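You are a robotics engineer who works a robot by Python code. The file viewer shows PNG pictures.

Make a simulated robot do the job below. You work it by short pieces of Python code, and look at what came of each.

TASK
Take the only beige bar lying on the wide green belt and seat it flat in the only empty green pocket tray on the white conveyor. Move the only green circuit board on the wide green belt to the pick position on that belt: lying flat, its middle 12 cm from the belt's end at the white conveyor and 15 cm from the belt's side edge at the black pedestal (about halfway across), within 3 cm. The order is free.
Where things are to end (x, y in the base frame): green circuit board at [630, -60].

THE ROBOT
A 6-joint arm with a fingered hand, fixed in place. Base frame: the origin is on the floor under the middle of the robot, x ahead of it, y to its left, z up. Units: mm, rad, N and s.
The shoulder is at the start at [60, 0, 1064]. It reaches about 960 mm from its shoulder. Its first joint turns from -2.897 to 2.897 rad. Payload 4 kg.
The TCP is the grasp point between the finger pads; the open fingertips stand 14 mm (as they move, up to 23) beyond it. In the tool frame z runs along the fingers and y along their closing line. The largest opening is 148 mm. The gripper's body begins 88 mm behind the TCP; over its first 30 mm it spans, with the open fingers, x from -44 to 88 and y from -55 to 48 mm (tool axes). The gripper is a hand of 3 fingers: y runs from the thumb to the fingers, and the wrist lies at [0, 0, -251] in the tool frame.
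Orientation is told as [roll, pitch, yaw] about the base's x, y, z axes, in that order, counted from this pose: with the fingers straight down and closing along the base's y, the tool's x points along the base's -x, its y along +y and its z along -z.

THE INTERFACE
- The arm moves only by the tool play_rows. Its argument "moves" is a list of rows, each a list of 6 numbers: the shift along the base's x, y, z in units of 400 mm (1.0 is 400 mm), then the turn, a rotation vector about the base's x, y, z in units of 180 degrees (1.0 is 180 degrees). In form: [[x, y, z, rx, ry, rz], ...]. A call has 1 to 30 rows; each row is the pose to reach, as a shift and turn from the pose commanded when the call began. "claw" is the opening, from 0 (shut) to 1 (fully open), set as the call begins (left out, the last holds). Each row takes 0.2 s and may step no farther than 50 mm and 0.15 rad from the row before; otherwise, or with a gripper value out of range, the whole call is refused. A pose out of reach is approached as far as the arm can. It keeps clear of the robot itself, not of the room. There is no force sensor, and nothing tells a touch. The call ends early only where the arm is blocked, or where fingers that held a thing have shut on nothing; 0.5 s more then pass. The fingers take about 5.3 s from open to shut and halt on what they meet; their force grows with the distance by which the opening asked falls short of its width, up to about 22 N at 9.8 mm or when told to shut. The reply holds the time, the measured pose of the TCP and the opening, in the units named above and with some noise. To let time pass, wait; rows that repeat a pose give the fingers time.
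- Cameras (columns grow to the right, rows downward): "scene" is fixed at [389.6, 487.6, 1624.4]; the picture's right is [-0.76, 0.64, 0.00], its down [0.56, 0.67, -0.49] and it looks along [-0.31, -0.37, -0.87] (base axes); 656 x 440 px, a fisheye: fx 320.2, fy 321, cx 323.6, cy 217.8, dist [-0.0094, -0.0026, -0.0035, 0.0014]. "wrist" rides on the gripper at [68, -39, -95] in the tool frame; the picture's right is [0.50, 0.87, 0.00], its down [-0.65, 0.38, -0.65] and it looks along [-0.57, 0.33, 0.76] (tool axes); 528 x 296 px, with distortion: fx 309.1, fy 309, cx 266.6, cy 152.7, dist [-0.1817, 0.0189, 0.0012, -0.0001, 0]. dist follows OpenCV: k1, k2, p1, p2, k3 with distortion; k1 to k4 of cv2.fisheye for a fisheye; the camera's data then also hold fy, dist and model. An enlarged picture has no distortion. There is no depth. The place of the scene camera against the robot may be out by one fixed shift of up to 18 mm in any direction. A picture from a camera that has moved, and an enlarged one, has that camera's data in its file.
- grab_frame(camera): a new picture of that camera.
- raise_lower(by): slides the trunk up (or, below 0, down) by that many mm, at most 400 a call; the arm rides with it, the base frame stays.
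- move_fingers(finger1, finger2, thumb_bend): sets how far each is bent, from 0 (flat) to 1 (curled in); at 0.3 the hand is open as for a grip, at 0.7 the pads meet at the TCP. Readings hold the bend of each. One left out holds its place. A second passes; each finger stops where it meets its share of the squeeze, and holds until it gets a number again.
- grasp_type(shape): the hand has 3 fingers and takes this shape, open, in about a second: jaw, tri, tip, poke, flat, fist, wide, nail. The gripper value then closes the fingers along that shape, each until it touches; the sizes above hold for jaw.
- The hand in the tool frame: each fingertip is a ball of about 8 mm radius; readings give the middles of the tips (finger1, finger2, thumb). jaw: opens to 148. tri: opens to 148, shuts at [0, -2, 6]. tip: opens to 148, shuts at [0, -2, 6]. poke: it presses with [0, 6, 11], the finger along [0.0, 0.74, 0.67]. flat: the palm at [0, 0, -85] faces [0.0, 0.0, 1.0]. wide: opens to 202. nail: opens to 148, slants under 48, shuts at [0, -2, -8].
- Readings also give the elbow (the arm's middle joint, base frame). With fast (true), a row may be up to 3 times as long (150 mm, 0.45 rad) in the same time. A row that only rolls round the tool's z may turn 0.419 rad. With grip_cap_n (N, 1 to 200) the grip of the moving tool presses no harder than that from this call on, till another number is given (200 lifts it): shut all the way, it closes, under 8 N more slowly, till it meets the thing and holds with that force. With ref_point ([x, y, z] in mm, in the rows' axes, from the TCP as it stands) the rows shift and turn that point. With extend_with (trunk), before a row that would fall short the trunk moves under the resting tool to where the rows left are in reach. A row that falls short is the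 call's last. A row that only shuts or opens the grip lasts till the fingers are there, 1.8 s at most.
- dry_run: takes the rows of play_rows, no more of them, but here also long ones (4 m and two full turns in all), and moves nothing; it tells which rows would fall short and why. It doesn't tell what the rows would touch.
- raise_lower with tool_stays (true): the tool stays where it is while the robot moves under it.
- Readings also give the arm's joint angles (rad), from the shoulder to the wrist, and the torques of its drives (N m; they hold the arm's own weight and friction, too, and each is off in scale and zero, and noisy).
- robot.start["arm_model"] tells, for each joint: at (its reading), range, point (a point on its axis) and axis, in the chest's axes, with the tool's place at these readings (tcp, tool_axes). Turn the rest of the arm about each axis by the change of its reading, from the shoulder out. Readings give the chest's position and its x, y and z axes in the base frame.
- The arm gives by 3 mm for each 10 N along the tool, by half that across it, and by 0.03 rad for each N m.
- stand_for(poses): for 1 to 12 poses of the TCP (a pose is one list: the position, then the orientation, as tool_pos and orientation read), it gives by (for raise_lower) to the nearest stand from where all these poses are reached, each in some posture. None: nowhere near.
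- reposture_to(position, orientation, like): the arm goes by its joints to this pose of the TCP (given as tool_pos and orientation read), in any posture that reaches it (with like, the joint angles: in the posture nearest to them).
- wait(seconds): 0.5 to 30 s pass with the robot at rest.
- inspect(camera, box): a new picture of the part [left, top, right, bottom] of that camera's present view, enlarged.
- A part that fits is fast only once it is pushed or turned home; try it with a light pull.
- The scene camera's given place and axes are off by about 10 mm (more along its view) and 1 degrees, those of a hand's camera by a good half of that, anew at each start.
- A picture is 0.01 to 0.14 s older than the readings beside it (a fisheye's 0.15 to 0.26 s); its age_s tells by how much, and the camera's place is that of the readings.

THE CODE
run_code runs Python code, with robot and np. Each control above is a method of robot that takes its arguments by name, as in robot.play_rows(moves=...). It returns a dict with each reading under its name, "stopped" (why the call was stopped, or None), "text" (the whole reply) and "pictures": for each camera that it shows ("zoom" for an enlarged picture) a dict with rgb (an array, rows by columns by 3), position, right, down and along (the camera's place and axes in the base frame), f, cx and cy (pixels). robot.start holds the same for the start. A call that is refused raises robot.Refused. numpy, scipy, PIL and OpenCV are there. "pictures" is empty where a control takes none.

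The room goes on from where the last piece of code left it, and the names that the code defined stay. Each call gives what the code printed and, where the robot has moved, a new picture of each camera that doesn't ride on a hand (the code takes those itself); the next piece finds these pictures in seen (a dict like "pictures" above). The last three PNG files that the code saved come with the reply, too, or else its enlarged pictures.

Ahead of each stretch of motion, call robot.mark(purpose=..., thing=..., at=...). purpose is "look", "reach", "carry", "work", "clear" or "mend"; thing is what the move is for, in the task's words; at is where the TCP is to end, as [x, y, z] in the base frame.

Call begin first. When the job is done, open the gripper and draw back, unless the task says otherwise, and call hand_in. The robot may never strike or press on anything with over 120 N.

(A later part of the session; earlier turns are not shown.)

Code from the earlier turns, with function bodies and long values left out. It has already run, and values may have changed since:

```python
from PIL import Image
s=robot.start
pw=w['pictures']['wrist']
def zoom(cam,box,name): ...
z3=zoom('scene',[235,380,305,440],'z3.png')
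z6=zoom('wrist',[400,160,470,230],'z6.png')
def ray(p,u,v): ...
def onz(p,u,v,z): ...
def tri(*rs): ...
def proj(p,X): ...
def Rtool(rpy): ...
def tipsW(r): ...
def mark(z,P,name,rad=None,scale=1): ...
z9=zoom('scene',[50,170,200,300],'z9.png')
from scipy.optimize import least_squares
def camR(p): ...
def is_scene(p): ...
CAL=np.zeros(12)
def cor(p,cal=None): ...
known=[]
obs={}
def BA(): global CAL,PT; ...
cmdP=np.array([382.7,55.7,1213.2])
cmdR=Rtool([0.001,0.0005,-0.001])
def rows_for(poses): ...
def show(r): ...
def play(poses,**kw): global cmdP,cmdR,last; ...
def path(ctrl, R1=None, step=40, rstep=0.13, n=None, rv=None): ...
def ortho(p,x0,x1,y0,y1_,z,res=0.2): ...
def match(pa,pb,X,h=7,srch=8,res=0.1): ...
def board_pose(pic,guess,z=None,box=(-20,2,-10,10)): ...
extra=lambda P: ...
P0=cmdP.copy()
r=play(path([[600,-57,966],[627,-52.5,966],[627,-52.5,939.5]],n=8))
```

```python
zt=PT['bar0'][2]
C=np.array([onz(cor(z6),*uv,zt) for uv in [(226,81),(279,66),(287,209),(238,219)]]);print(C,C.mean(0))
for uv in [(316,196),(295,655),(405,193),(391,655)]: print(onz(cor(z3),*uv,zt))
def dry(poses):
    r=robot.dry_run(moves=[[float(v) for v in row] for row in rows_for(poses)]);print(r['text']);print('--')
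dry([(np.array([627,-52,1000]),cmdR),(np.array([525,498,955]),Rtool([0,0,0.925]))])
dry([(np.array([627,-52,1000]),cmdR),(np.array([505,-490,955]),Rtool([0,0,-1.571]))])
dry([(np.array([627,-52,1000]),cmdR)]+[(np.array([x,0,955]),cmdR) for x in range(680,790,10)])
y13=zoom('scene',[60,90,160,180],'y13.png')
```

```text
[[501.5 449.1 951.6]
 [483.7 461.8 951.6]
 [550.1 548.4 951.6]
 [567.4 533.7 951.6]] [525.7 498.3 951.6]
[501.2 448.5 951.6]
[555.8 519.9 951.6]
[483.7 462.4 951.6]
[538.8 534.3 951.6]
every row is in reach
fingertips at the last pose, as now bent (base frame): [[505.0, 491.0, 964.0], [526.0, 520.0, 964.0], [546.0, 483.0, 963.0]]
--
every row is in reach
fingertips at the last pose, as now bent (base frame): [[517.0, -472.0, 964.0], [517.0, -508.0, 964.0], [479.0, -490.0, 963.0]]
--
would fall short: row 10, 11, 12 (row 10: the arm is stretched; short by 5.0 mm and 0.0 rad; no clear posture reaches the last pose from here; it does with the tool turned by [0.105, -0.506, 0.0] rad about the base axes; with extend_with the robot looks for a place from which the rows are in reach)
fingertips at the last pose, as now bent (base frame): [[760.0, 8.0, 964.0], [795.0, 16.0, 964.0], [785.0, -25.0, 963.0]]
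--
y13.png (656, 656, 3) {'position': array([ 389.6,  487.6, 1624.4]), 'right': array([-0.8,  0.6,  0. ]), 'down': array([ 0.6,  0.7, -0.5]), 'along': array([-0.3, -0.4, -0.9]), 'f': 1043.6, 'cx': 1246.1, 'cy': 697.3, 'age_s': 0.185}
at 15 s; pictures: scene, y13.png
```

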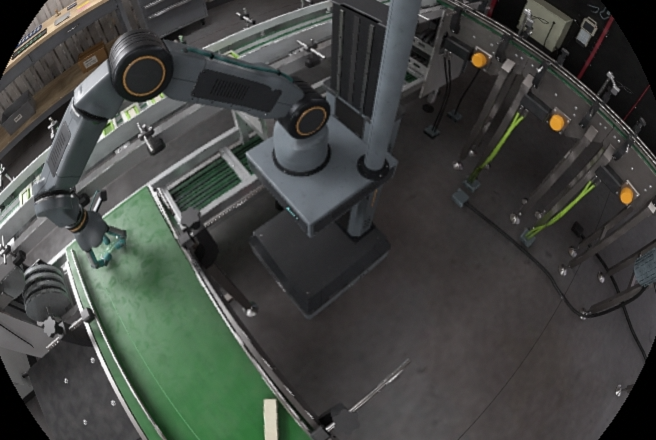

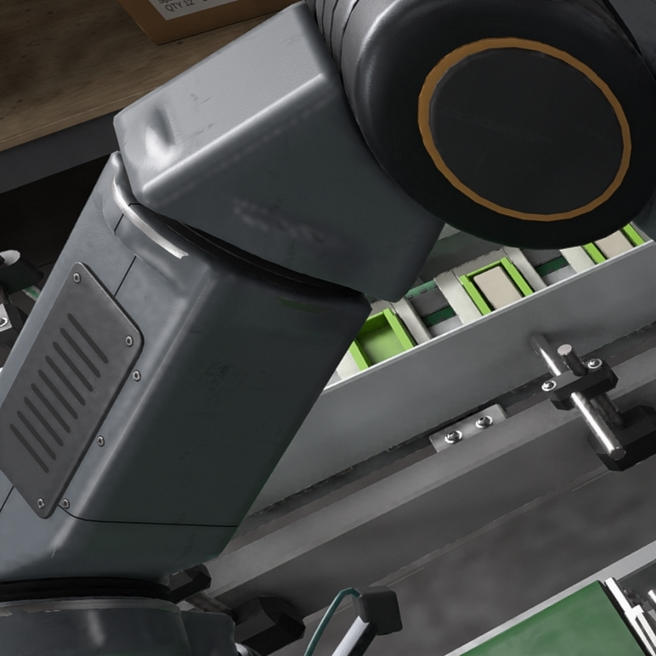

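```python
def line_y(pa,uva,pb,uvb,ax=1):
    # a line parallel to axis ax seen in two pictures
    k=[i for i in range(3) if i!=ax]
    (o1,d1),(o2,d2)=ray(cor(pa),*uva),ray(cor(pb),*uvb)
    t=np.linalg.solve(np.stack([d1[k],-d2[k]],1),o2[k]-o1[k]);return (o1+t[0]*d1)
print('rail',line_y(z3,(430,190),z6,(280,55)),line_y(z3,(470,190),z6,(280,38)))
robot.mark(purpose='clear',thing='green circuit board',at=[627,-52,1030])
r=play([(cmdP,cmdR)],claw=0.32);show(r)
r=robot.raise_lower(by=90);show(r);cmdP=cmdP+[0,0,90]
w6=robot.grab_frame(camera='wrist')['pictures']['wrist']
y14=zoom('wrist',[190,0,350,150],'y14.png')
y15=zoom('scene',[75,200,155,280],'y15.png')
```

```text
rail [478.3 465.9 952.9] [470.2 472.4 955.5]
stopped None
time_s 16.2
tool_pos [625.7, -52.1, 940.3]
orientation [0.001, -0.002, 0.198]
gripper_width 47.5
bend [0.61, 0.61, 0.49]
fingertips [[27.3, 15.7, -8.0], [-25.8, 16.0, -9.2], [0.6, -32.3, -7.4]]
joint angles [0.094, 0.723, 0.0, 1.436, -0.312, 1.15, -2.176]
joint torques [0.51, -20.84, -0.27, -6.38, -0.04, 0.13, 0.03]
chest position [1.0, 0.8, 1063.6]
stopped None
time_s 17.8
tool_pos [625.6, -52.5, 1030.2]
orientation [0.0, 0.0, 0.196]
gripper_width 47.5
bend [0.61, 0.61, 0.49]
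fingertips [[27.3, 15.7, -8.0], [-26.3, 16.3, -8.4], [0.6, -32.3, -7.4]]
joint angles [0.094, 0.724, 0.0, 1.438, -0.311, 1.147, -2.175]
joint torques [0.41, -21.63, -0.14, -6.2, -0.05, 0.14, 0.04]
chest position [1.5, 0.3, 1153.3]
y14.png (296, 528, 3) {'position': array([ 567.1, -104.2, 1122.8]), 'right': array([-0.7,  0.8, -0. ]), 'down': array([0.6, 0.5, 0.7]), 'along': array([ 0.5,  0.4, -0.8]), 'f': 569.4, 'cx': 257.0, 'cy': 301.0, 'age_s': 0.114}
y15.png (656, 656, 3) {'position': array([ 389.6,  487.6, 1624.4]), 'right': array([-0.8,  0.6,  0. ]), 'down': array([ 0.6,  0.7, -0.5]), 'along': array([-0.3, -0.4, -0.9]), 'f': 1532.6, 'cx': 1550.8, 'cy': 188.9, 'age_s': 0.183}
at 18 s; pictures: scene, y14.png, y15.png
```

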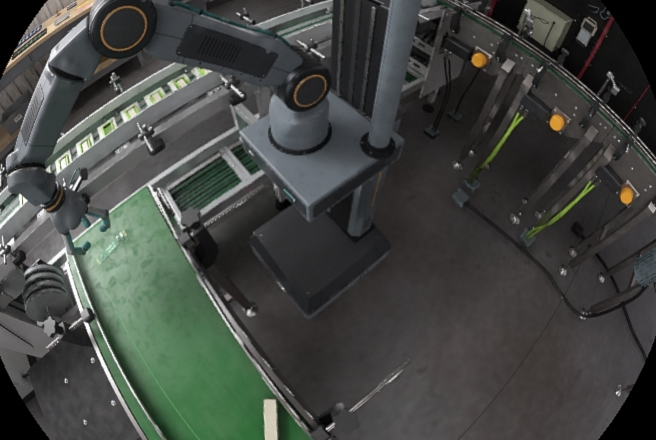

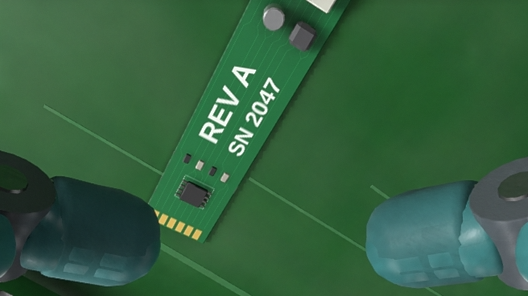

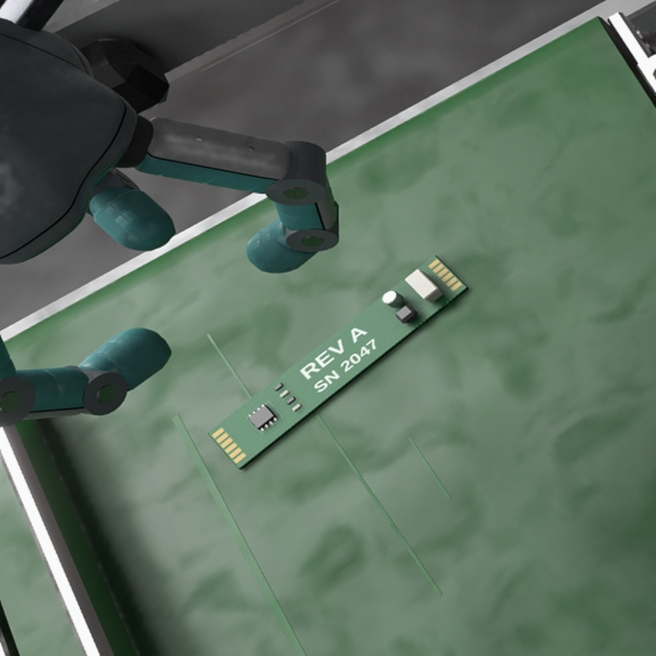

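```python
Cb=np.array([onz(cor(y15),*uv,939.8) for uv in [(436,255),(468,287),(240,468),(208,433)]]);print(Cb,Cb.mean(0))
t1=zoom('scene',[85,95,150,150],'t1.png')
t2=zoom('scene',[95,115,120,140],'t2.png')
t3=zoom('scene',[260,350,420,440],'t3.png')
```

```text
[[577.7 -84.1 939.8]
 [572.8 -59.2 939.8]
 [680.5 -38.  939.8]
 [685.8 -62.6 939.8]] [629.2 -61.  939.8]
t1.png (656, 656, 3) {'position': array([ 389.6,  487.6, 1624.4]), 'right': array([-0.8,  0.6,  0. ]), 'down': array([ 0.6,  0.7, -0.5]), 'along': array([-0.3, -0.4, -0.9]), 'f': 1695.5, 'cx': 1699.7, 'cy': 967.6, 'age_s': 0.183}
t2.png (656, 656, 3) {'position': array([ 389.6,  487.6, 1624.4]), 'right': array([-0.8,  0.6,  0. ]), 'down': array([ 0.6,  0.7, -0.5]), 'along': array([-0.3, -0.4, -0.9]), 'f': 2447.2, 'cx': 2382.8, 'cy': 1186.7, 'age_s': 0.183}
t3.png (656, 656, 3) {'position': array([ 389.6,  487.6, 1624.4]), 'right': array([-0.8,  0.6,  0. ]), 'down': array([ 0.6,  0.7, -0.5]), 'along': array([-0.3, -0.4, -0.9]), 'f': 1053.3, 'cx': 256.8, 'cy': -361.8, 'age_s': 0.183}
at 18 s; pictures: t1.png, t2.png, t3.png
```

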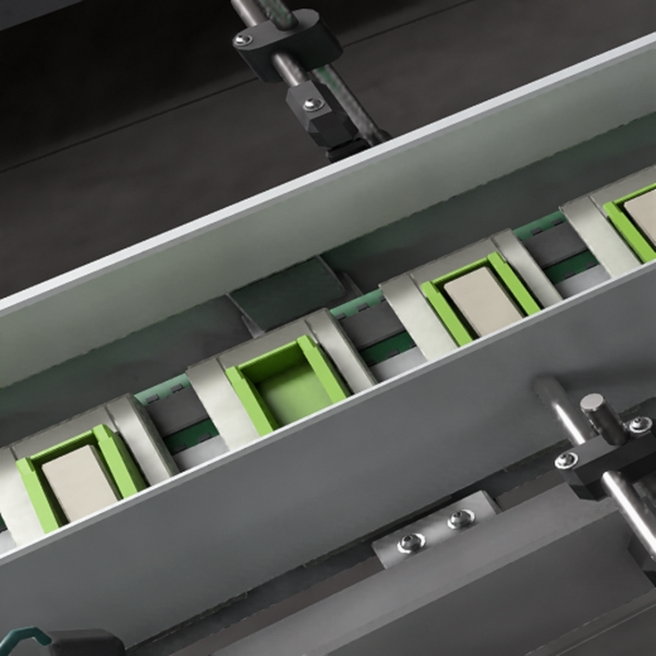

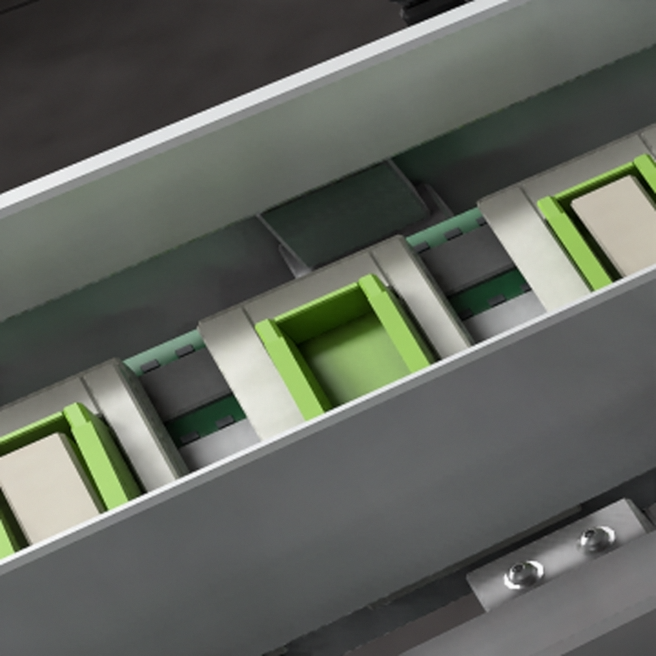

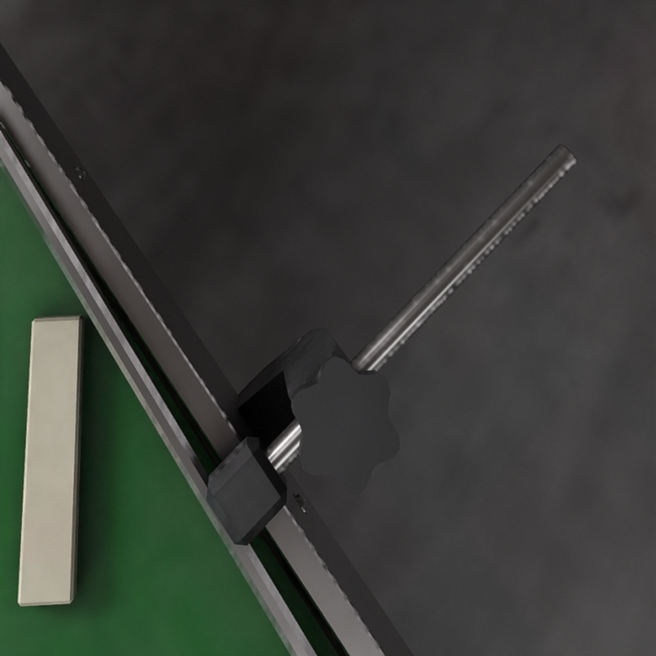

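```python
obs['bar0'].append((t3,(34,321),1.5));obs['bar1'].append((t3,(79,320),1.5))
obs['bar2']=[(t3,(69,602),1.5),(z6,(287,209),2)]
obs['bar3']=[(t3,(22,604),1.5),(z6,(238,219),2)]
extra=lambda P:[(P[n][2]-P['b0'][2])/0.2 for n in ('b1','b2','b3','t0','t1','t2','u0','u1')]+[(P['bar0'][2]-P['bar%d'%i][2])/.3 for i in (1,2,3)]
o=BA()
C=np.array([PT['bar%d'%i] for i in range(4)]);print(C.mean(0),[np.linalg.norm(C[i]-C[(i+1)%4]) for i in range(4)]);d=C[2]+C[3]-C[0]-C[1];print(np.degrees(np.arctan2(d[1],d[0])))
print('knob',onz(cor(t3),300,420,1000),onz(cor(t3),345,420,1000),'block',onz(cor(t3),207,490,965))
for z in (920,940,960,980,1000):
    a=onz(cor(t1),41,463,z);b=onz(cor(t1),91,444,z);a2=onz(cor(t1),443,286,z);b2=onz(cor(t1),486,267,z)
    c=onz(cor(t2),275,323,z);d=onz(cor(t2),360,288,z)
    print(z,'bar w',np.linalg.norm(a-b).round(1),np.linalg.norm(a2-b2).round(1),(a+b)/2,(a2+b2)/2,'pocket',c,d,'walls',onz(cor(t2),328,414,z+40),onz(cor(t2),328,75,z+40))
```

```text
cal [-8.45, 4.72, 41.05, -1.33, 0.71, -0.61, -1.48, 0.4, -1.94, 0.07, -0.49, 0.71] 
sd [1.5 2.4 2.6 0.2 0.1 0.1 0.5 0.5 0.7 0.1 0.1 0.1] cost 21.038453130503047 n 58
b0 [488.7  14.  939.9] [0.7 0.8 0.7]
b1 [489.   39.7 939.8] [0.7 0.8 0.7]
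b2 [598.9  39.  939.9] [0.7 0.6 0.7]
b3 [599.5  13.8 939.9] [0.8 0.8 0.7]
bar0 [501.3 448.5 951.4] [1.2 1.5 1.7]
bar1 [483.8 462.3 951.4] [1.2 1.6 1.7]
t0 [533.8  25.6 939.9] [0.5 0.5 0.7]
t1 [542.8  26.1 939.9] [0.5 0.5 0.7]
t2 [555.8  25.  939.9] [0.5 0.5 0.7]
u0 [563.7 -70.1 939.9] [0.5 0.5 0.7]
u1 [571.7 -68.6 939.9] [0.5 0.5 0.7]
bar2 [550.6 548.7 951.5] [1.6 2.  1.7]
bar3 [567.7 535.1 951.4] [1.6 1.9 1.7]
[525.9 498.6 951.4] [np.float64(22.344870190387535), np.float64(109.17605578905035), np.float64(21.86920577575731), np.float64(109.15688940451301)]
52.36847748409342
knob [ 422.1  558.3 1000. ] [ 406.5  571.5 1000. ] block [475.  555.7 965. ]
920 bar w 23.8 24.1 [ 612.6 -560.6  920. ] [ 404.1 -562.   920. ] pocket [ 523.8 -566.7  920. ] [ 493.4 -565.5  920. ] walls [ 516.2 -449.6  960. ] [ 457.3 -622.4  960. ]
940 bar w 23.1 23.4 [ 605.8 -529.6  940. ] [ 403.6 -531.   940. ] pocket [ 519.6 -535.5  940. ] [ 490.1 -534.4  940. ] walls [ 512.  -420.2  980. ] [ 455.1 -587.5  980. ]
960 bar w 22.4 22.7 [ 599.  -498.7  960. ] [ 403. -500.  960.] pocket [ 515.5 -504.4  960. ] [ 486.9 -503.3  960. ] walls [ 507.8 -390.9 1000. ] [ 452.8 -552.6 1000. ]
980 bar w 21.6 22.0 [ 592.2 -467.8  980. ] [ 402.5 -469.   980. ] pocket [ 511.4 -473.3  980. ] [ 483.7 -472.2  980. ] walls [ 503.7 -361.5 1020. ] [ 450.5 -517.7 1020. ]
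1000 bar w 20.9 21.2 [ 585.4 -436.8 1000. ] [ 401.9 -438.1 1000. ] pocket [ 507.2 -442.2 1000. ] [ 480.5 -441.1 1000. ] walls [ 499.5 -332.1 1040. ] [ 448.2 -482.8 1040. ]
at 18 s; pictures: none, as the robot has not moved
```

```python
yaw=np.radians(52.4);ub=np.array([np.cos(yaw),np.sin(yaw),0]);vb=np.array([-np.sin(yaw),np.cos(yaw),0])
G=np.array([525.9,498.6,960])+4*ub+7.5*vb
robot.mark(purpose='reach',thing='beige bar',at=[float(v) for v in G.round()])
r=robot.grasp_type(shape='jaw')
H=G-25*ub+[0,0,55]
ps=path([[560,150,1060],H-60*ub+[0,0,45],H],Rtool([0,0,yaw]),step=42);dry(ps)
r=play(ps,claw=0.37,grip_cap_n=12);show(r);r7=r
w7=robot.grab_frame(camera='wrist')['pictures']['wrist']
mark(cor(w7),C,'w.png',None,2)
```

```text
every row is in reach
fingertips at the last pose, as now bent (base frame): [[433.0, 456.0, 1010.0], [518.0, 567.0, 1010.0], [572.0, 437.0, 1010.0]]
--
stopped None
time_s 23.2
tool_pos [506.3, 487.3, 1015.8]
orientation [-0.001, 0.001, 0.913]
gripper_width 53.3
bend [0.55, 0.56, 0.56]
fingertips [[30.6, 16.6, 5.5], [-29.7, 16.7, 6.5], [-0.4, -34.9, 6.0]]
joint angles [-0.827, 1.011, 0.0, 0.881, -0.429, 1.485, -2.086]
joint torques [0.78, -24.36, -0.25, -7.19, -0.09, 0.12, 0.02]
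chest position [0.4, 2.5, 1153.5]
at 23 s; pictures: scene, w.png
```

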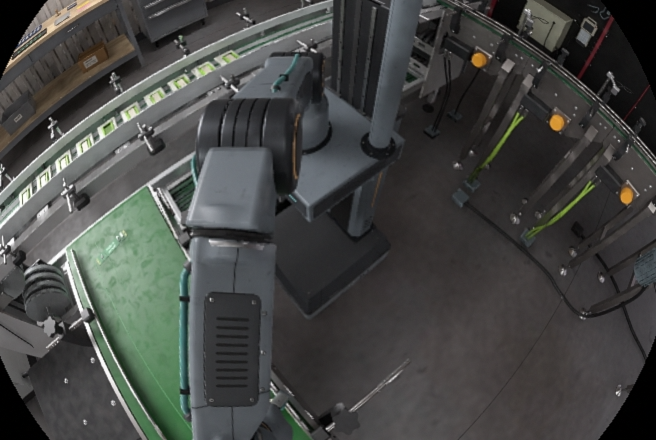

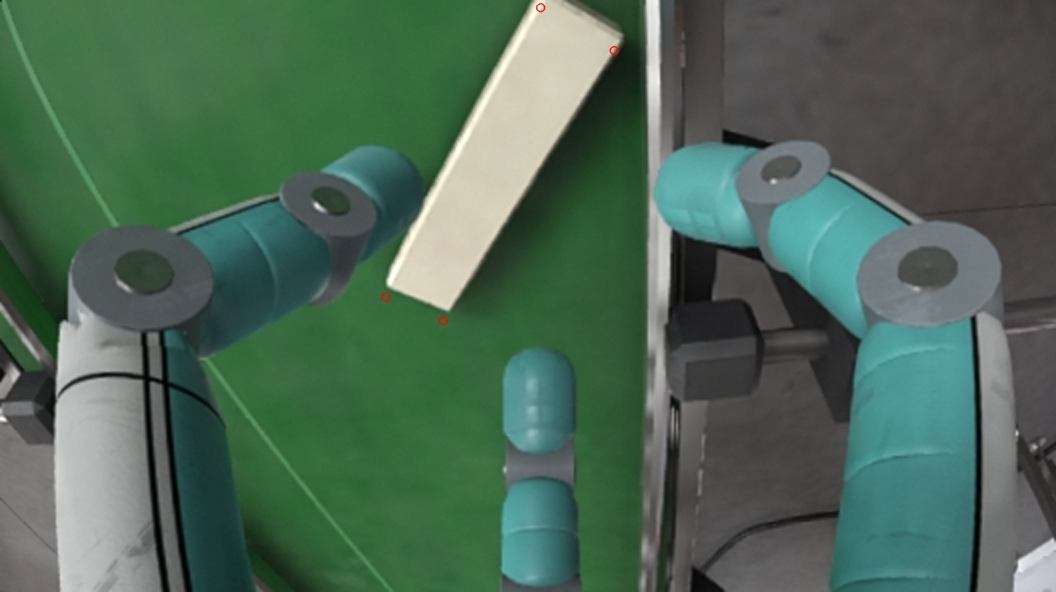

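```python
def zoom(cam,box,name,sc=None):
    z=robot.inspect(camera=cam,box=box)['pictures']['zoom']
    sc=sc or (2 if cam=='wrist' else 1)
    Image.fromarray(z['rgb']).resize((z['rgb'].shape[1]*sc,z['rgb'].shape[0]*sc),Image.LANCZOS).save(name)
    print(name,z['position'])
    return z
v1=zoom('wrist',[245,0,335,50],'v1.png')
v2=zoom('wrist',[170,115,260,165],'v2.png')
v3=zoom('wrist',[160,0,400,165],'v3.png')
print(w7['position'],np.array(r7['tool_pos'])+Rtool(r7['orientation'])@[68,-39,-95])
```

```text
v1.png [ 496.2  409.8 1111.9]
v2.png [ 496.2  409.8 1111.9]
v3.png [ 496.2  409.8 1111.9]
[ 496.2  409.8 1111.9] [ 495.6  409.8 1110.9]
at 23 s; pictures: v1.png, v2.png, v3.png
```

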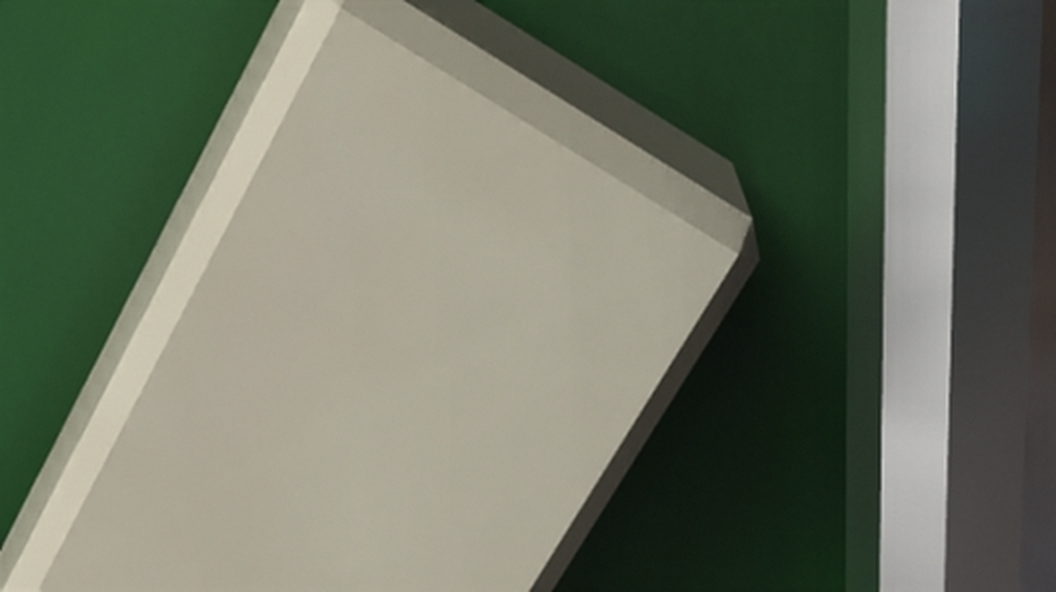

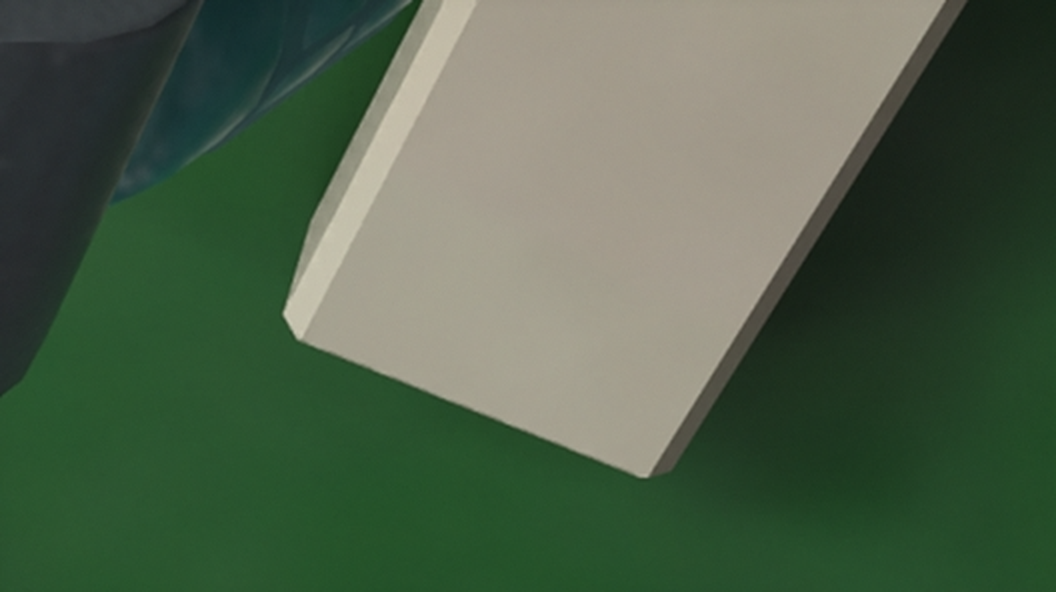

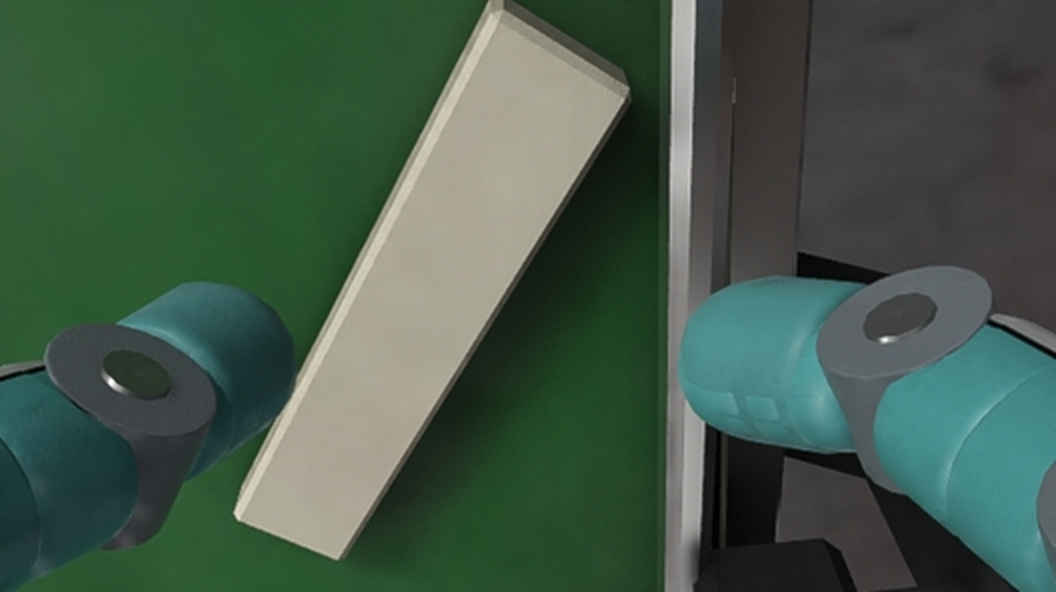

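```python
h=lambda u,v:(u/2-.25,v/2-.25)
obs['bar0'].append((v1,h(339,8),1.5));obs['bar1'].append((v1,h(739,254),1.5))
obs['bar2'].append((v2,h(647,476),1.5));obs['bar3'].append((v2,h(300,340),1.5))
known[3:6]=[(a,b,c,4) for a,b,c,d in known[3:6]]
known[:3]=[(a,b,c,6) for a,b,c,d in known[:3]];known[6:]=[(a,b,c,6) for a,b,c,d in known[6:]]
key=lambda p_:tuple(np.round(p_['position'],1))
def BA():
    global CAL,PT
    names=list(obs)
    st=sorted({key(p_) for n in names for p_,_,_ in obs[n] if not is_scene(p_)}|{key(pw)})
    x0=np.concatenate([CAL]+[tri(*[ray(cor(p_),*uv) for p_,uv,_ in obs[n]])[0] for n in names]+[np.zeros(6*len(st))])
    m=12+3*len(names)
    def res(x):
        cal=x[:12];r=list(cal/np.array([13,13,20,.7,.7,.7,3,3,4,.4,.4,.4]))
        N=x[m:].reshape(-1,6);r+=list((N/np.array([.6,.6,.6,.08,.08,.08])).ravel())
        cache={}
        def cc(p_):
            if id(p_) not in cache:
                c=cal.copy()
                if not is_scene(p_): c[6:]+=N[st.index(key(p_))]
                cache[id(p_)]=cor(p_,c)
            return cache[id(p_)]
        for p_,X,uv,sg in known: r+=list((proj(cc(p_),X)[0]-uv)/sg)
        P={n:x[12+3*i:15+3*i] for i,n in enumerate(names)}
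        for n in names:
            for p_,uv,sg in obs[n]: r+=list((proj(cc(p_),P[n])[0]-uv)/sg)
        return np.array(r+list(extra(P)))
    o=least_squares(res,x0)
    CAL=o.x[:12];PT={n:o.x[12+3*i:15+3*i] for i,n in enumerate(names)}
    sd=np.sqrt(np.diag(np.linalg.inv(o.jac.T@o.jac)))
    print('cal',np.round(CAL,2).tolist(),'\nsd',sd[:12],'cost',o.cost,'n',len(o.fun)-len(o.x))
    for i,n in enumerate(names): print(n,PT[n],sd[12+3*i:15+3*i])
    print(o.x[m:].reshape(-1,6))
    return o
o=BA()
C=np.array([PT['bar%d'%i] for i in range(4)]);print(C.mean(0),[np.linalg.norm(C[i]-C[(i+1)%4]) for i in range(4)]);d=C[2]+C[3]-C[0]-C[1];print(np.degrees(np.arctan2(d[1],d[0])))
zt=C[:,2].mean()
Cw=np.array([onz(cor(v1),*h(339,8),zt),onz(cor(v1),*h(739,254),zt),onz(cor(v2),*h(647,476),zt),onz(cor(v2),*h(300,340),zt)]);print(Cw,Cw.mean(0))
loc=lambda X:np.array([(X-Cw.mean(0))@ub,(X-Cw.mean(0))@vb])
for ch in (1.5,2):
    print(ch,[loc(onz(cor(v1),*h(*uv),zt-ch)) for uv in [(752,217),(759,259)]],[loc(onz(cor(v2),*h(*uv),zt-ch)) for uv in [(283,315),(671,469)]])
for dz in (10,12,14,16): print(dz,loc(onz(cor(v1),*h(732,162),zt-dz)),loc(onz(cor(v2),*h(311,221),zt-dz)))
print('rail',line_y(v1,h(882,400),z6,(280,52)),line_y(v1,h(950,400),z6,(280,44)))
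```

```text
cal [-6.31, 7.74, 43.6, -0.99, 0.42, -0.67, -1.35, 0.83, -2.21, 0.11, -0.53, 0.36] 
sd [2.2 3.5 1.9 0.3 0.2 0.2 0.9 1.  1.2 0.2 0.1 0.1] cost 12.068382827004129 n 66
b0 [488.6  13.5 941.2] [1.  1.  1.4]
b1 [488.8  39.2 941.2] [1.  1.  1.4]
b2 [598.4  38.9 941.2] [1.1 1.1 1.4]
b3 [599.1  13.8 941.2] [1.2 1.2 1.4]
bar0 [499.8 447.1 950.5] [1.1 1.1 2.2]
bar1 [481.9 460.8 950.5] [1.  1.2 2.2]
t0 [533.6  25.3 941.2] [0.9 0.9 1.4]
t1 [542.6  25.9 941.2] [0.9 0.9 1.4]
t2 [555.6  24.8 941.2] [1.  1.  1.4]
u0 [563.8 -70.5 941.2] [1.  1.1 1.4]
u1 [571.7 -68.9 941.2] [1.  1.1 1.4]
bar2 [547.8 546.7 950.5] [1.3 1.8 2.3]
bar3 [565.6 533.2 950.5] [1.4 1.7 2.3]
[[ 0.3 -0.2  0.3  0.   0.   0. ]
 [ 0.1  0.1  0.1 -0.   0.   0. ]
 [-0.3 -0.4 -0.4  0.  -0.   0. ]
 [ 0.1  0.2 -0.1 -0.   0.   0. ]
 [-0.2  0.4  0.  -0.  -0.  -0. ]]
[523.8 496.9 950.5] [np.float64(22.491009641219815), np.float64(108.26999569957063), np.float64(22.37751486292946), np.float64(108.38581677120312)]
52.55746316073303
[[499.9 446.8 950.5]
 [482.  460.5 950.5]
 [547.7 546.2 950.5]
 [565.6 532.7 950.5]] [523.8 496.6 950.5]
1.5 [array([-55.5,  11.1]), array([-54.1,  12.5])] [array([ 54.1, -12.4]), array([53.9, 12.8])]
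2 [array([-55.5,  11.2]), array([-54. ,  12.7])] [array([ 54.6, -12.4]), array([54.4, 12.9])]
10 [-55.7  10.9] [ 53.5 -12.5]
12 [-55.3  11.4] [ 55.1 -12.3]
14 [-55.   11.9] [ 56.7 -12. ]
16 [-54.6  12.4] [ 58.3 -11.8]
rail [475.5 467.7 952.7] [472.2 468.2 952.8]
at 23 s; pictures: none, as the robot has not moved
```

```python
yaw=np.radians(52.6);ub=np.array([np.cos(yaw),np.sin(yaw),0]);vb=np.array([-np.sin(yaw),np.cos(yaw),0])
G=np.array([523.8,496.6,953.9])+9*ub+7.7*vb-np.array([-0.5,0.8,1.0]);print(G,cmdP)
robot.mark(purpose='reach',thing='beige bar',at=[float(v) for v in G.round()])
ps=path([G+[0,0,45],G+[0,0,30],G],Rtool([0,0,yaw+0.001]),n=9)
r=play(ps,claw=0.33);show(r);r8=r
v4=zoom('wrist',[130,0,420,230],'v4.png')
mark(cor(v4),Cw,'v4.png',None,2)
```

```text
[523.6 507.6 952.9] [ 507.1  486.5 1015. ]
stopped None
time_s 25.4
tool_pos [523.5, 507.5, 958.7]
orientation [0.006, 0.007, 0.915]
gripper_width 49.1
bend [0.58, 0.57, 0.57]
fingertips [[27.6, 15.2, 5.8], [-27.8, 16.3, 5.1], [0.3, -31.3, 6.2]]
joint angles [-0.829, 1.192, 0.0, 0.672, -0.442, 1.529, -2.103]
joint torques [0.36, -20.03, -0.26, -4.34, -0.06, -0.02, 0.03]
chest position [0.1, 2.1, 1153.6]
v4.png [ 512.9  431.1 1054.5]
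at 25 s; pictures: scene, v4.png
```

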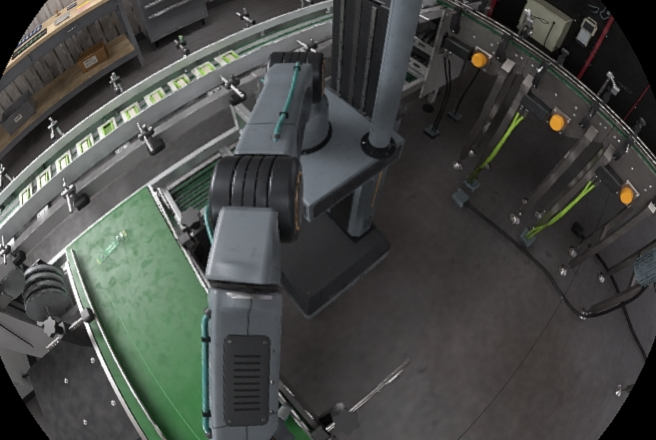

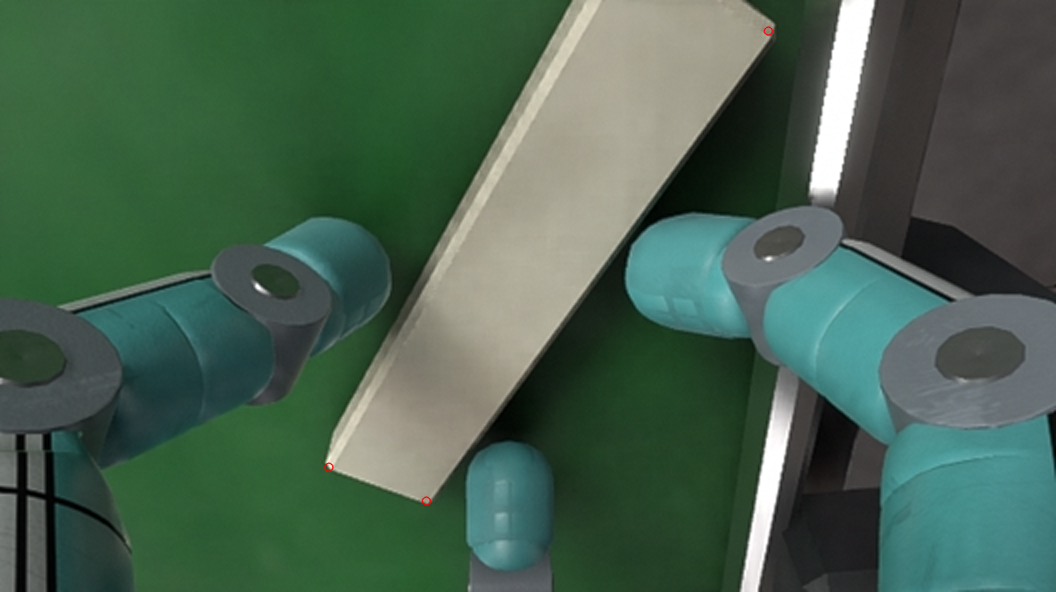

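```python
v5=zoom('wrist',[310,40,430,150],'v5.png')
print('strip inner',line_y(v1,h(882,400),v4,h(826,100)),'outer',line_y(v1,h(950,400),v4,h(858,100)),'green edge',line_y(v1,h(847,400),v4,h(797,100)))
for z in (945,950,955,960,965,970):
    print(z,[onz(cor(v4),*h(u,100),z)[0].round(1) for u in (797,826,858,893)],[onz(cor(v1),*h(u,400),z)[0].round(1) for u in (847,882,950,1029)],[onz(cor(z3),u,190,z)[0].round(1) for u in (427,440,458,475)])
print(tipsW(r8))
```

```text
v5.png [ 512.9  431.1 1054.5]
strip inner [476.5 465.2 959.6] outer [473.8 464.4 963.1] green edge [476.9 468.4 950.2]
945 [np.float64(475.1), np.float64(470.8), np.float64(466.0), np.float64(460.8)] [np.float64(476.3), np.float64(474.5), np.float64(471.0), np.float64(466.9)] [np.float64(478.2), np.float64(475.7), np.float64(472.2), np.float64(468.8)]
950 [np.float64(476.9), np.float64(472.7), np.float64(468.2), np.float64(463.2)] [np.float64(476.9), np.float64(475.2), np.float64(471.8), np.float64(467.8)] [np.float64(477.5), np.float64(474.9), np.float64(471.5), np.float64(468.2)]
955 [np.float64(478.6), np.float64(474.7), np.float64(470.3), np.float64(465.6)] [np.float64(477.5), np.float64(475.9), np.float64(472.6), np.float64(468.7)] [np.float64(476.7), np.float64(474.2), np.float64(470.8), np.float64(467.5)]
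960 [np.float64(480.4), np.float64(476.6), np.float64(472.5), np.float64(468.0)] [np.float64(478.2), np.float64(476.5), np.float64(473.3), np.float64(469.6)] [np.float64(476.0), np.float64(473.5), np.float64(470.1), np.float64(466.9)]
965 [np.float64(482.1), np.float64(478.6), np.float64(474.6), np.float64(470.4)] [np.float64(478.8), np.float64(477.2), np.float64(474.1), np.float64(470.6)] [np.float64(475.3), np.float64(472.8), np.float64(469.4), np.float64(466.2)]
970 [np.float64(483.9), np.float64(480.5), np.float64(476.8), np.float64(472.7)] [np.float64(479.4), np.float64(477.9), np.float64(474.9), np.float64(471.5)] [np.float64(474.5), np.float64(472.1), np.float64(468.7), np.float64(465.6)]
[[494.6 494.9 953.2]
 [527.5 539.5 953.5]
 [548.1 488.2 952.3]]
at 25 s; pictures: v5.png
```

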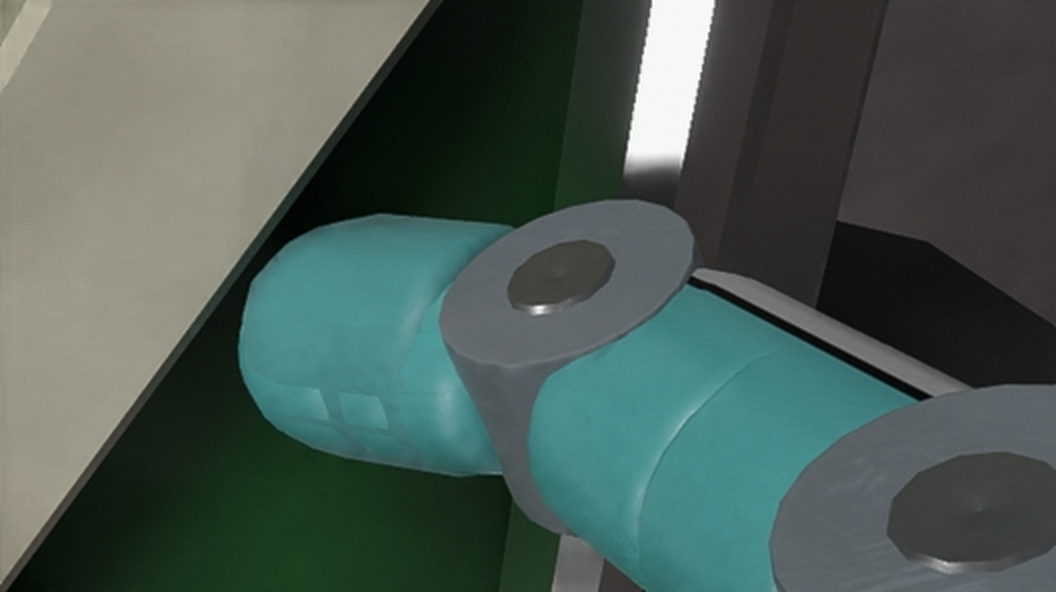

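```python
def in_tool_ray(p_,r_,u,v):
    o_,d_=ray(cor(p_),u,v);Rt=Rtool(r_['orientation'])
    Rc=camR(p_)
    # tool pose from the camera's own reading
    o0=np.array([68,-39,-95.])+Rt.T@(o_-p_['position'])
    return o0,Rt.T@d_
def finger_pt(p_,r_,uv,ang,off):
    e=np.array([np.cos(np.radians(ang)),np.sin(np.radians(ang)),0]);n=np.array([-e[1],e[0],0])
    o_,d_=in_tool_ray(p_,r_,*uv);n=n*np.sign(o_@n)
    X=o_+d_*(off-o_@n)/(d_@n);return np.array([X@e,X[2]])
for off in (9,11,13):
    print(off,'open',finger_pt(pw,s,h(1003,268),30,off),finger_pt(pw,s,h(955,114),30,off-1),'| r35',finger_pt(w7,r7,h(927,268),30,off),finger_pt(w7,r7,h(1001,275),30,off),finger_pt(w7,r7,h(781,169),30,off-1),finger_pt(w7,r7,h(829,158),30,off-1),'| thumb',finger_pt(w7,r7,h(144,271),-90,off),'| r31',finger_pt(v4,r8,h(980,353),30,off),finger_pt(v4,r8,h(779,243),30,off-1))
t4=zoom('scene',[95,115,120,140],'t4.png',2)
```

```text
9 open [ 66.4 -46.4] [ 78.4 -13.2] | r35 [ 58.7 -41.9] [ 65.7 -47.6] [49.9 -8.1] [ 57.4 -10.8] | thumb [ 61.1 -42.8] | r31 [ 56.7 -40.6] [46.2 -7.2]
11 open [ 65.5 -48.1] [ 77.1 -16. ] | r35 [ 58.1 -43.7] [ 64.8 -49.2] [ 49.5 -11. ] [ 56.8 -13.7] | thumb [ 60.4 -44.7] | r31 [ 56.1 -42.5] [ 46.  -10.1]
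13 open [ 64.6 -49.7] [ 75.8 -18.7] | r35 [ 57.4 -45.5] [ 63.9 -50.9] [ 49.2 -13.9] [ 56.2 -16.5] | thumb [ 59.8 -46.5] | r31 [ 55.5 -44.4] [ 45.7 -13.1]
t4.png [ 389.6  487.6 1624.4]
at 25 s; pictures: t4.png
```

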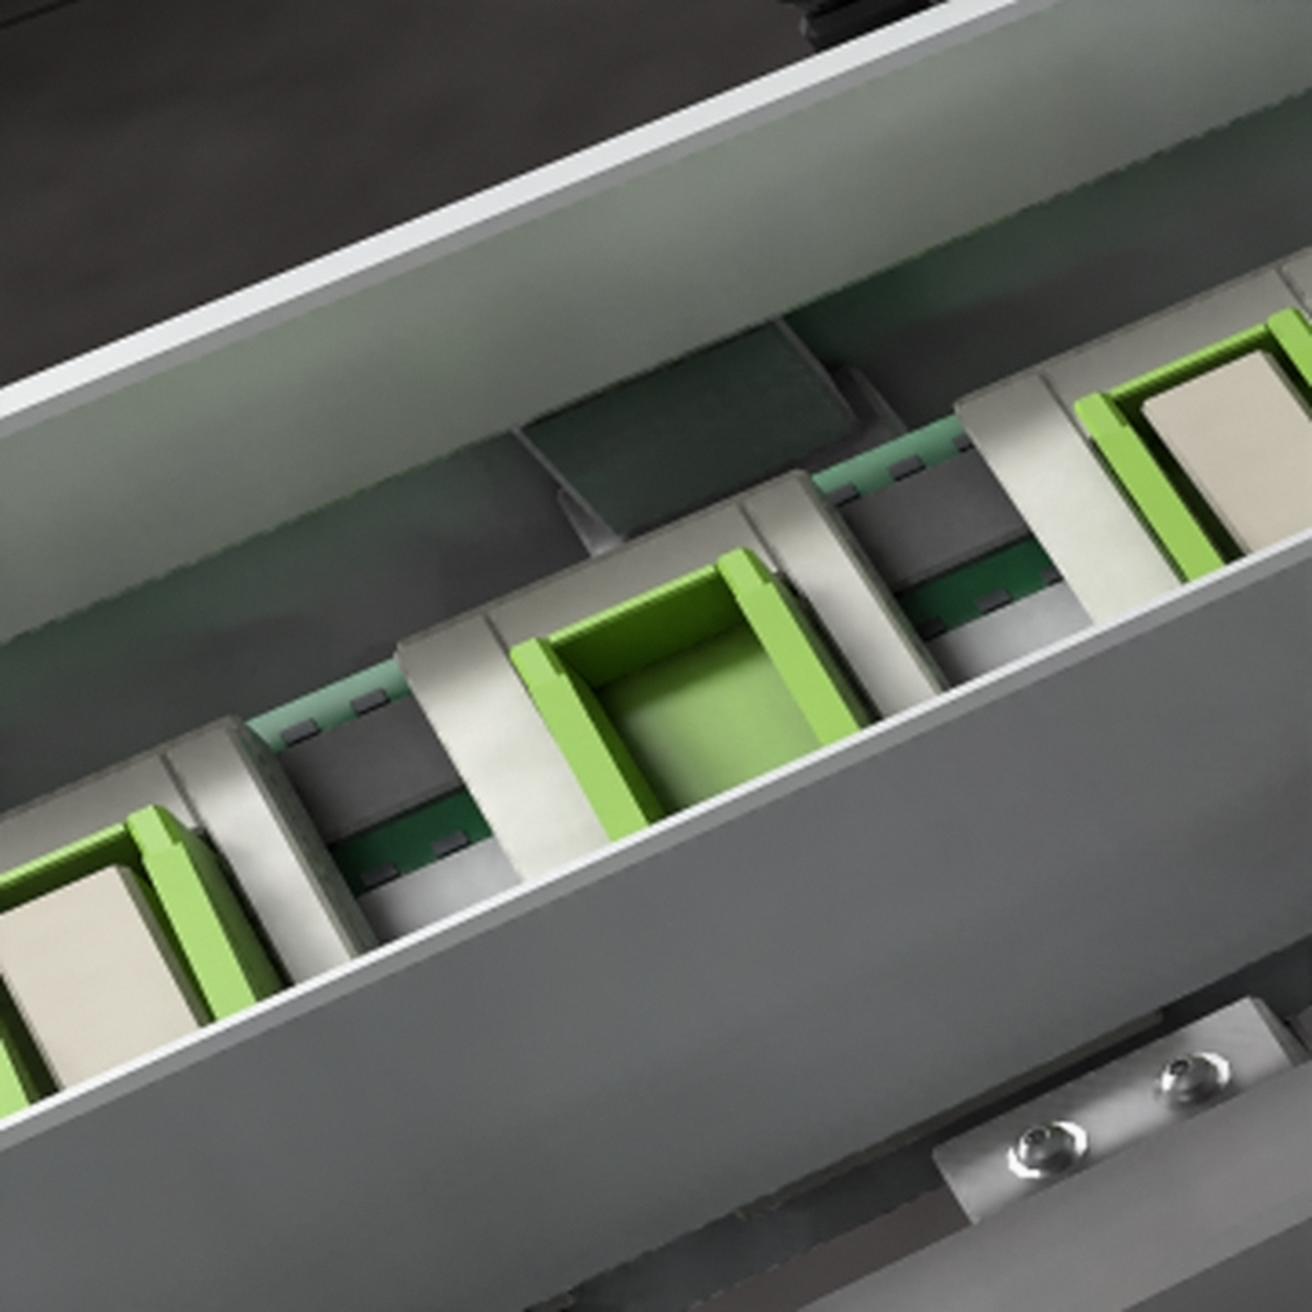

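```python
P0=cmdP.copy();P1=P0+[18,0,1.5];P2=P1+2.5*vb-11*ub+[0,0,-1.5]
robot.mark(purpose='mend',thing='beige bar',at=[float(v) for v in P2.round()])
r=play([(P0+[4,1.5,2],cmdR),(P0+[11,1,1.5],cmdR),(P1,cmdR),(P1+2*vb-2*ub,cmdR),(P1+2.5*vb-7*ub,cmdR),(P2,cmdR)]);show(r);print(cmdP);r9=r
v6=zoom('wrist',[130,0,420,230],'v6.png')
```

```text
stopped None
time_s 27.3
tool_pos [532.7, 501.5, 955.2]
orientation [-0.001, -0.004, 0.919]
gripper_width 48.8
bend [0.57, 0.57, 0.57]
fingertips [[27.3, 15.8, 5.7], [-28.8, 14.9, 6.0], [0.3, -31.3, 6.2]]
joint angles [-0.813, 1.185, 0.0, 0.696, -0.431, 1.491, -2.11]
joint torques [0.31, -23.84, -0.3, -5.18, 0.09, 0.26, -0.03]
chest position [0.4, 2.4, 1153.5]
[533.  500.4 952.9]
v6.png [ 523.   422.5 1050.3]
at 27 s; pictures: scene, v6.png
```

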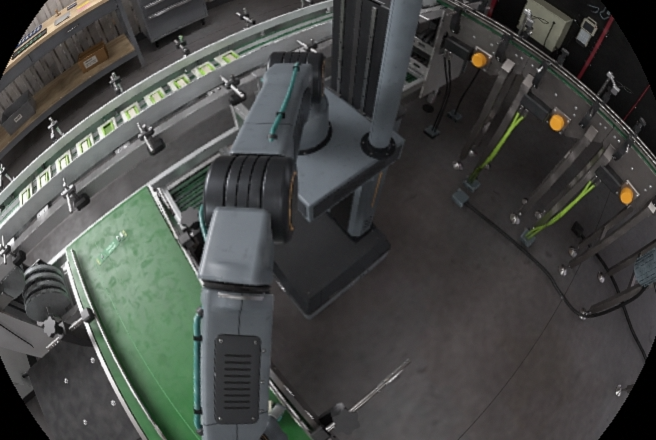

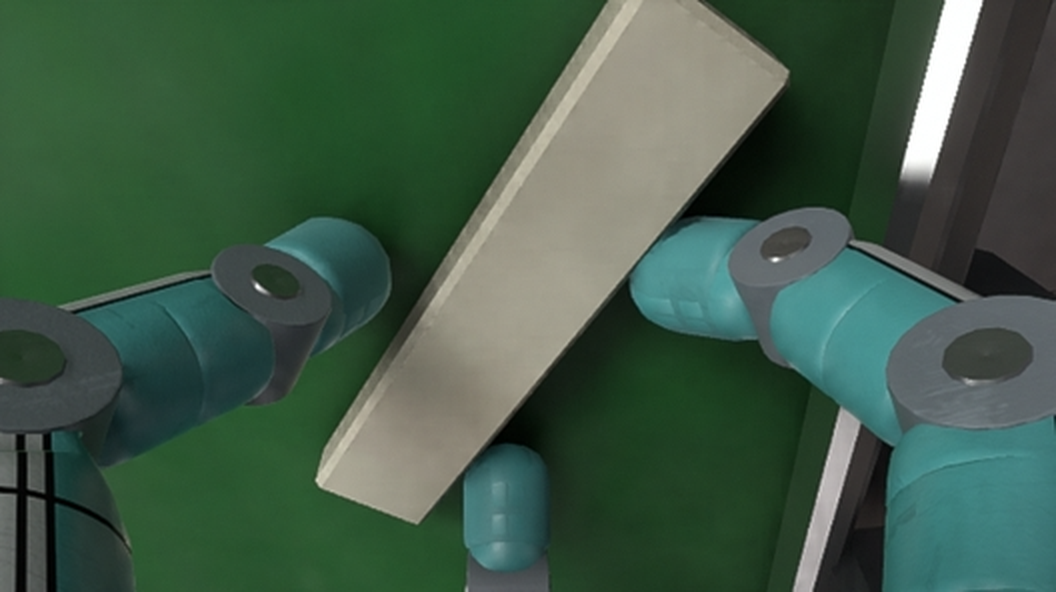

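```python
c1,c2,c3=[onz(cor(v6),*h(*uv),950.5) for uv in [(786,75),(417,523),(319,487)]]
print(c1,c2,c3,np.linalg.norm(c1-c2),np.linalg.norm(c2-c3))
cen=(c1+c3)/2;d=c2-c1;print(cen,np.degrees(np.arctan2(d[1],d[0])))
T=np.array(r9['tool_pos']);print((T-cen)@ub,(T-cen)@vb,(tipsW(r9)-cen)@vb,tipsW(r9))
```

```text
[491.4 456.9 950.5] [560.8 541.8 950.5] [578.6 527.7 950.5] 109.60293246543912 22.745725374056228
[535.  492.3 950.5] 50.76985368828643
5.914130831118586 7.418107190697632 [ 23.2  22.3 -23.9] [[503.6 489.4 949.4]
 [538.3 533.4 949.3]
 [557.4 482.3 949. ]]
at 27 s; pictures: none, as the robot has not moved
```

```python
P1=cmdP-4.5*ub+0.5*vb+[0,0,1.0]
robot.mark(purpose='reach',thing='beige bar',at=[float(v) for v in P1.round()])
r=play([(P1,Rtool([0,0,np.radians(51.2)]))]);show(r)
r=play([(cmdP,cmdR)],claw=0,grip_cap_n=12);show(r);r10=r
v7=zoom('wrist',[130,0,420,230],'v7.png')
```

```text
stopped None
time_s 28.1
tool_pos [529.2, 496.7, 955.1]
orientation [0.001, -0.004, 0.893]
gripper_width 49.0
bend [0.57, 0.57, 0.57]
fingertips [[29.1, 16.0, 5.9], [-26.9, 16.5, 6.1], [0.3, -31.3, 6.2]]
joint angles [-0.812, 1.159, 0.0, 0.754, -0.415, 1.45, -2.07]
joint torques [0.25, -25.44, -0.28, -6.02, 0.0, 0.16, 0.02]
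chest position [0.4, 2.5, 1153.4]
stopped None
time_s 30.3
tool_pos [529.0, 496.5, 955.1]
orientation [0.0, -0.003, 0.895]
gripper_width 27.8
bend [0.7, 0.69, 0.61]
fingertips [[5.7, 10.1, 1.8], [-9.4, 9.3, 1.7], [0.6, -26.0, 6.8]]
joint angles [-0.813, 1.161, 0.0, 0.752, -0.417, 1.454, -2.072]
joint torques [0.38, -25.66, -0.16, -6.77, 0.01, -0.03, 0.06]
chest position [0.4, 2.4, 1153.5]
v7.png [ 516.9  420.4 1050. ]
at 30 s; pictures: scene, v7.png
```

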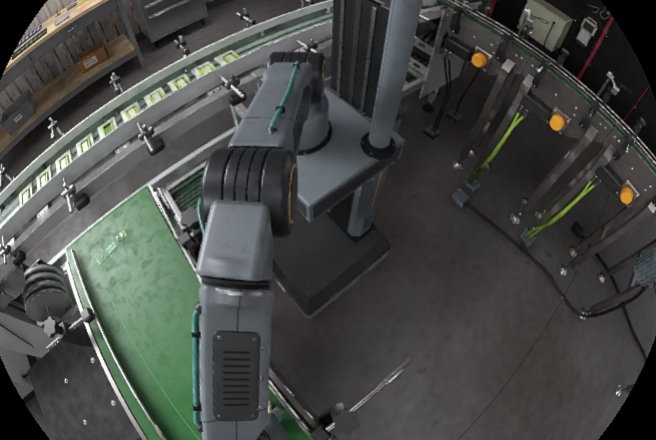

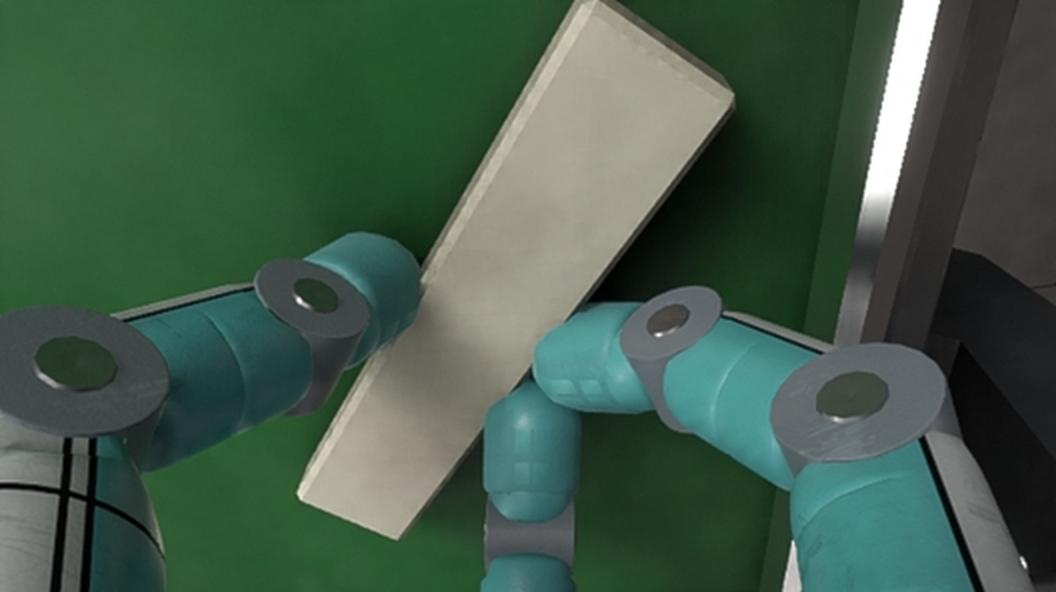

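```python
v8=zoom('wrist',[280,0,370,50],'v8.png')
v9=zoom('wrist',[160,175,250,225],'v9.png')
v10=zoom('wrist',[185,85,335,190],'v10.png')
```

```text
v8.png [ 516.9  420.4 1050. ]
v9.png [ 516.9  420.4 1050. ]
v10.png [ 516.9  420.4 1050. ]
at 30 s; pictures: v8.png, v9.png, v10.png
```

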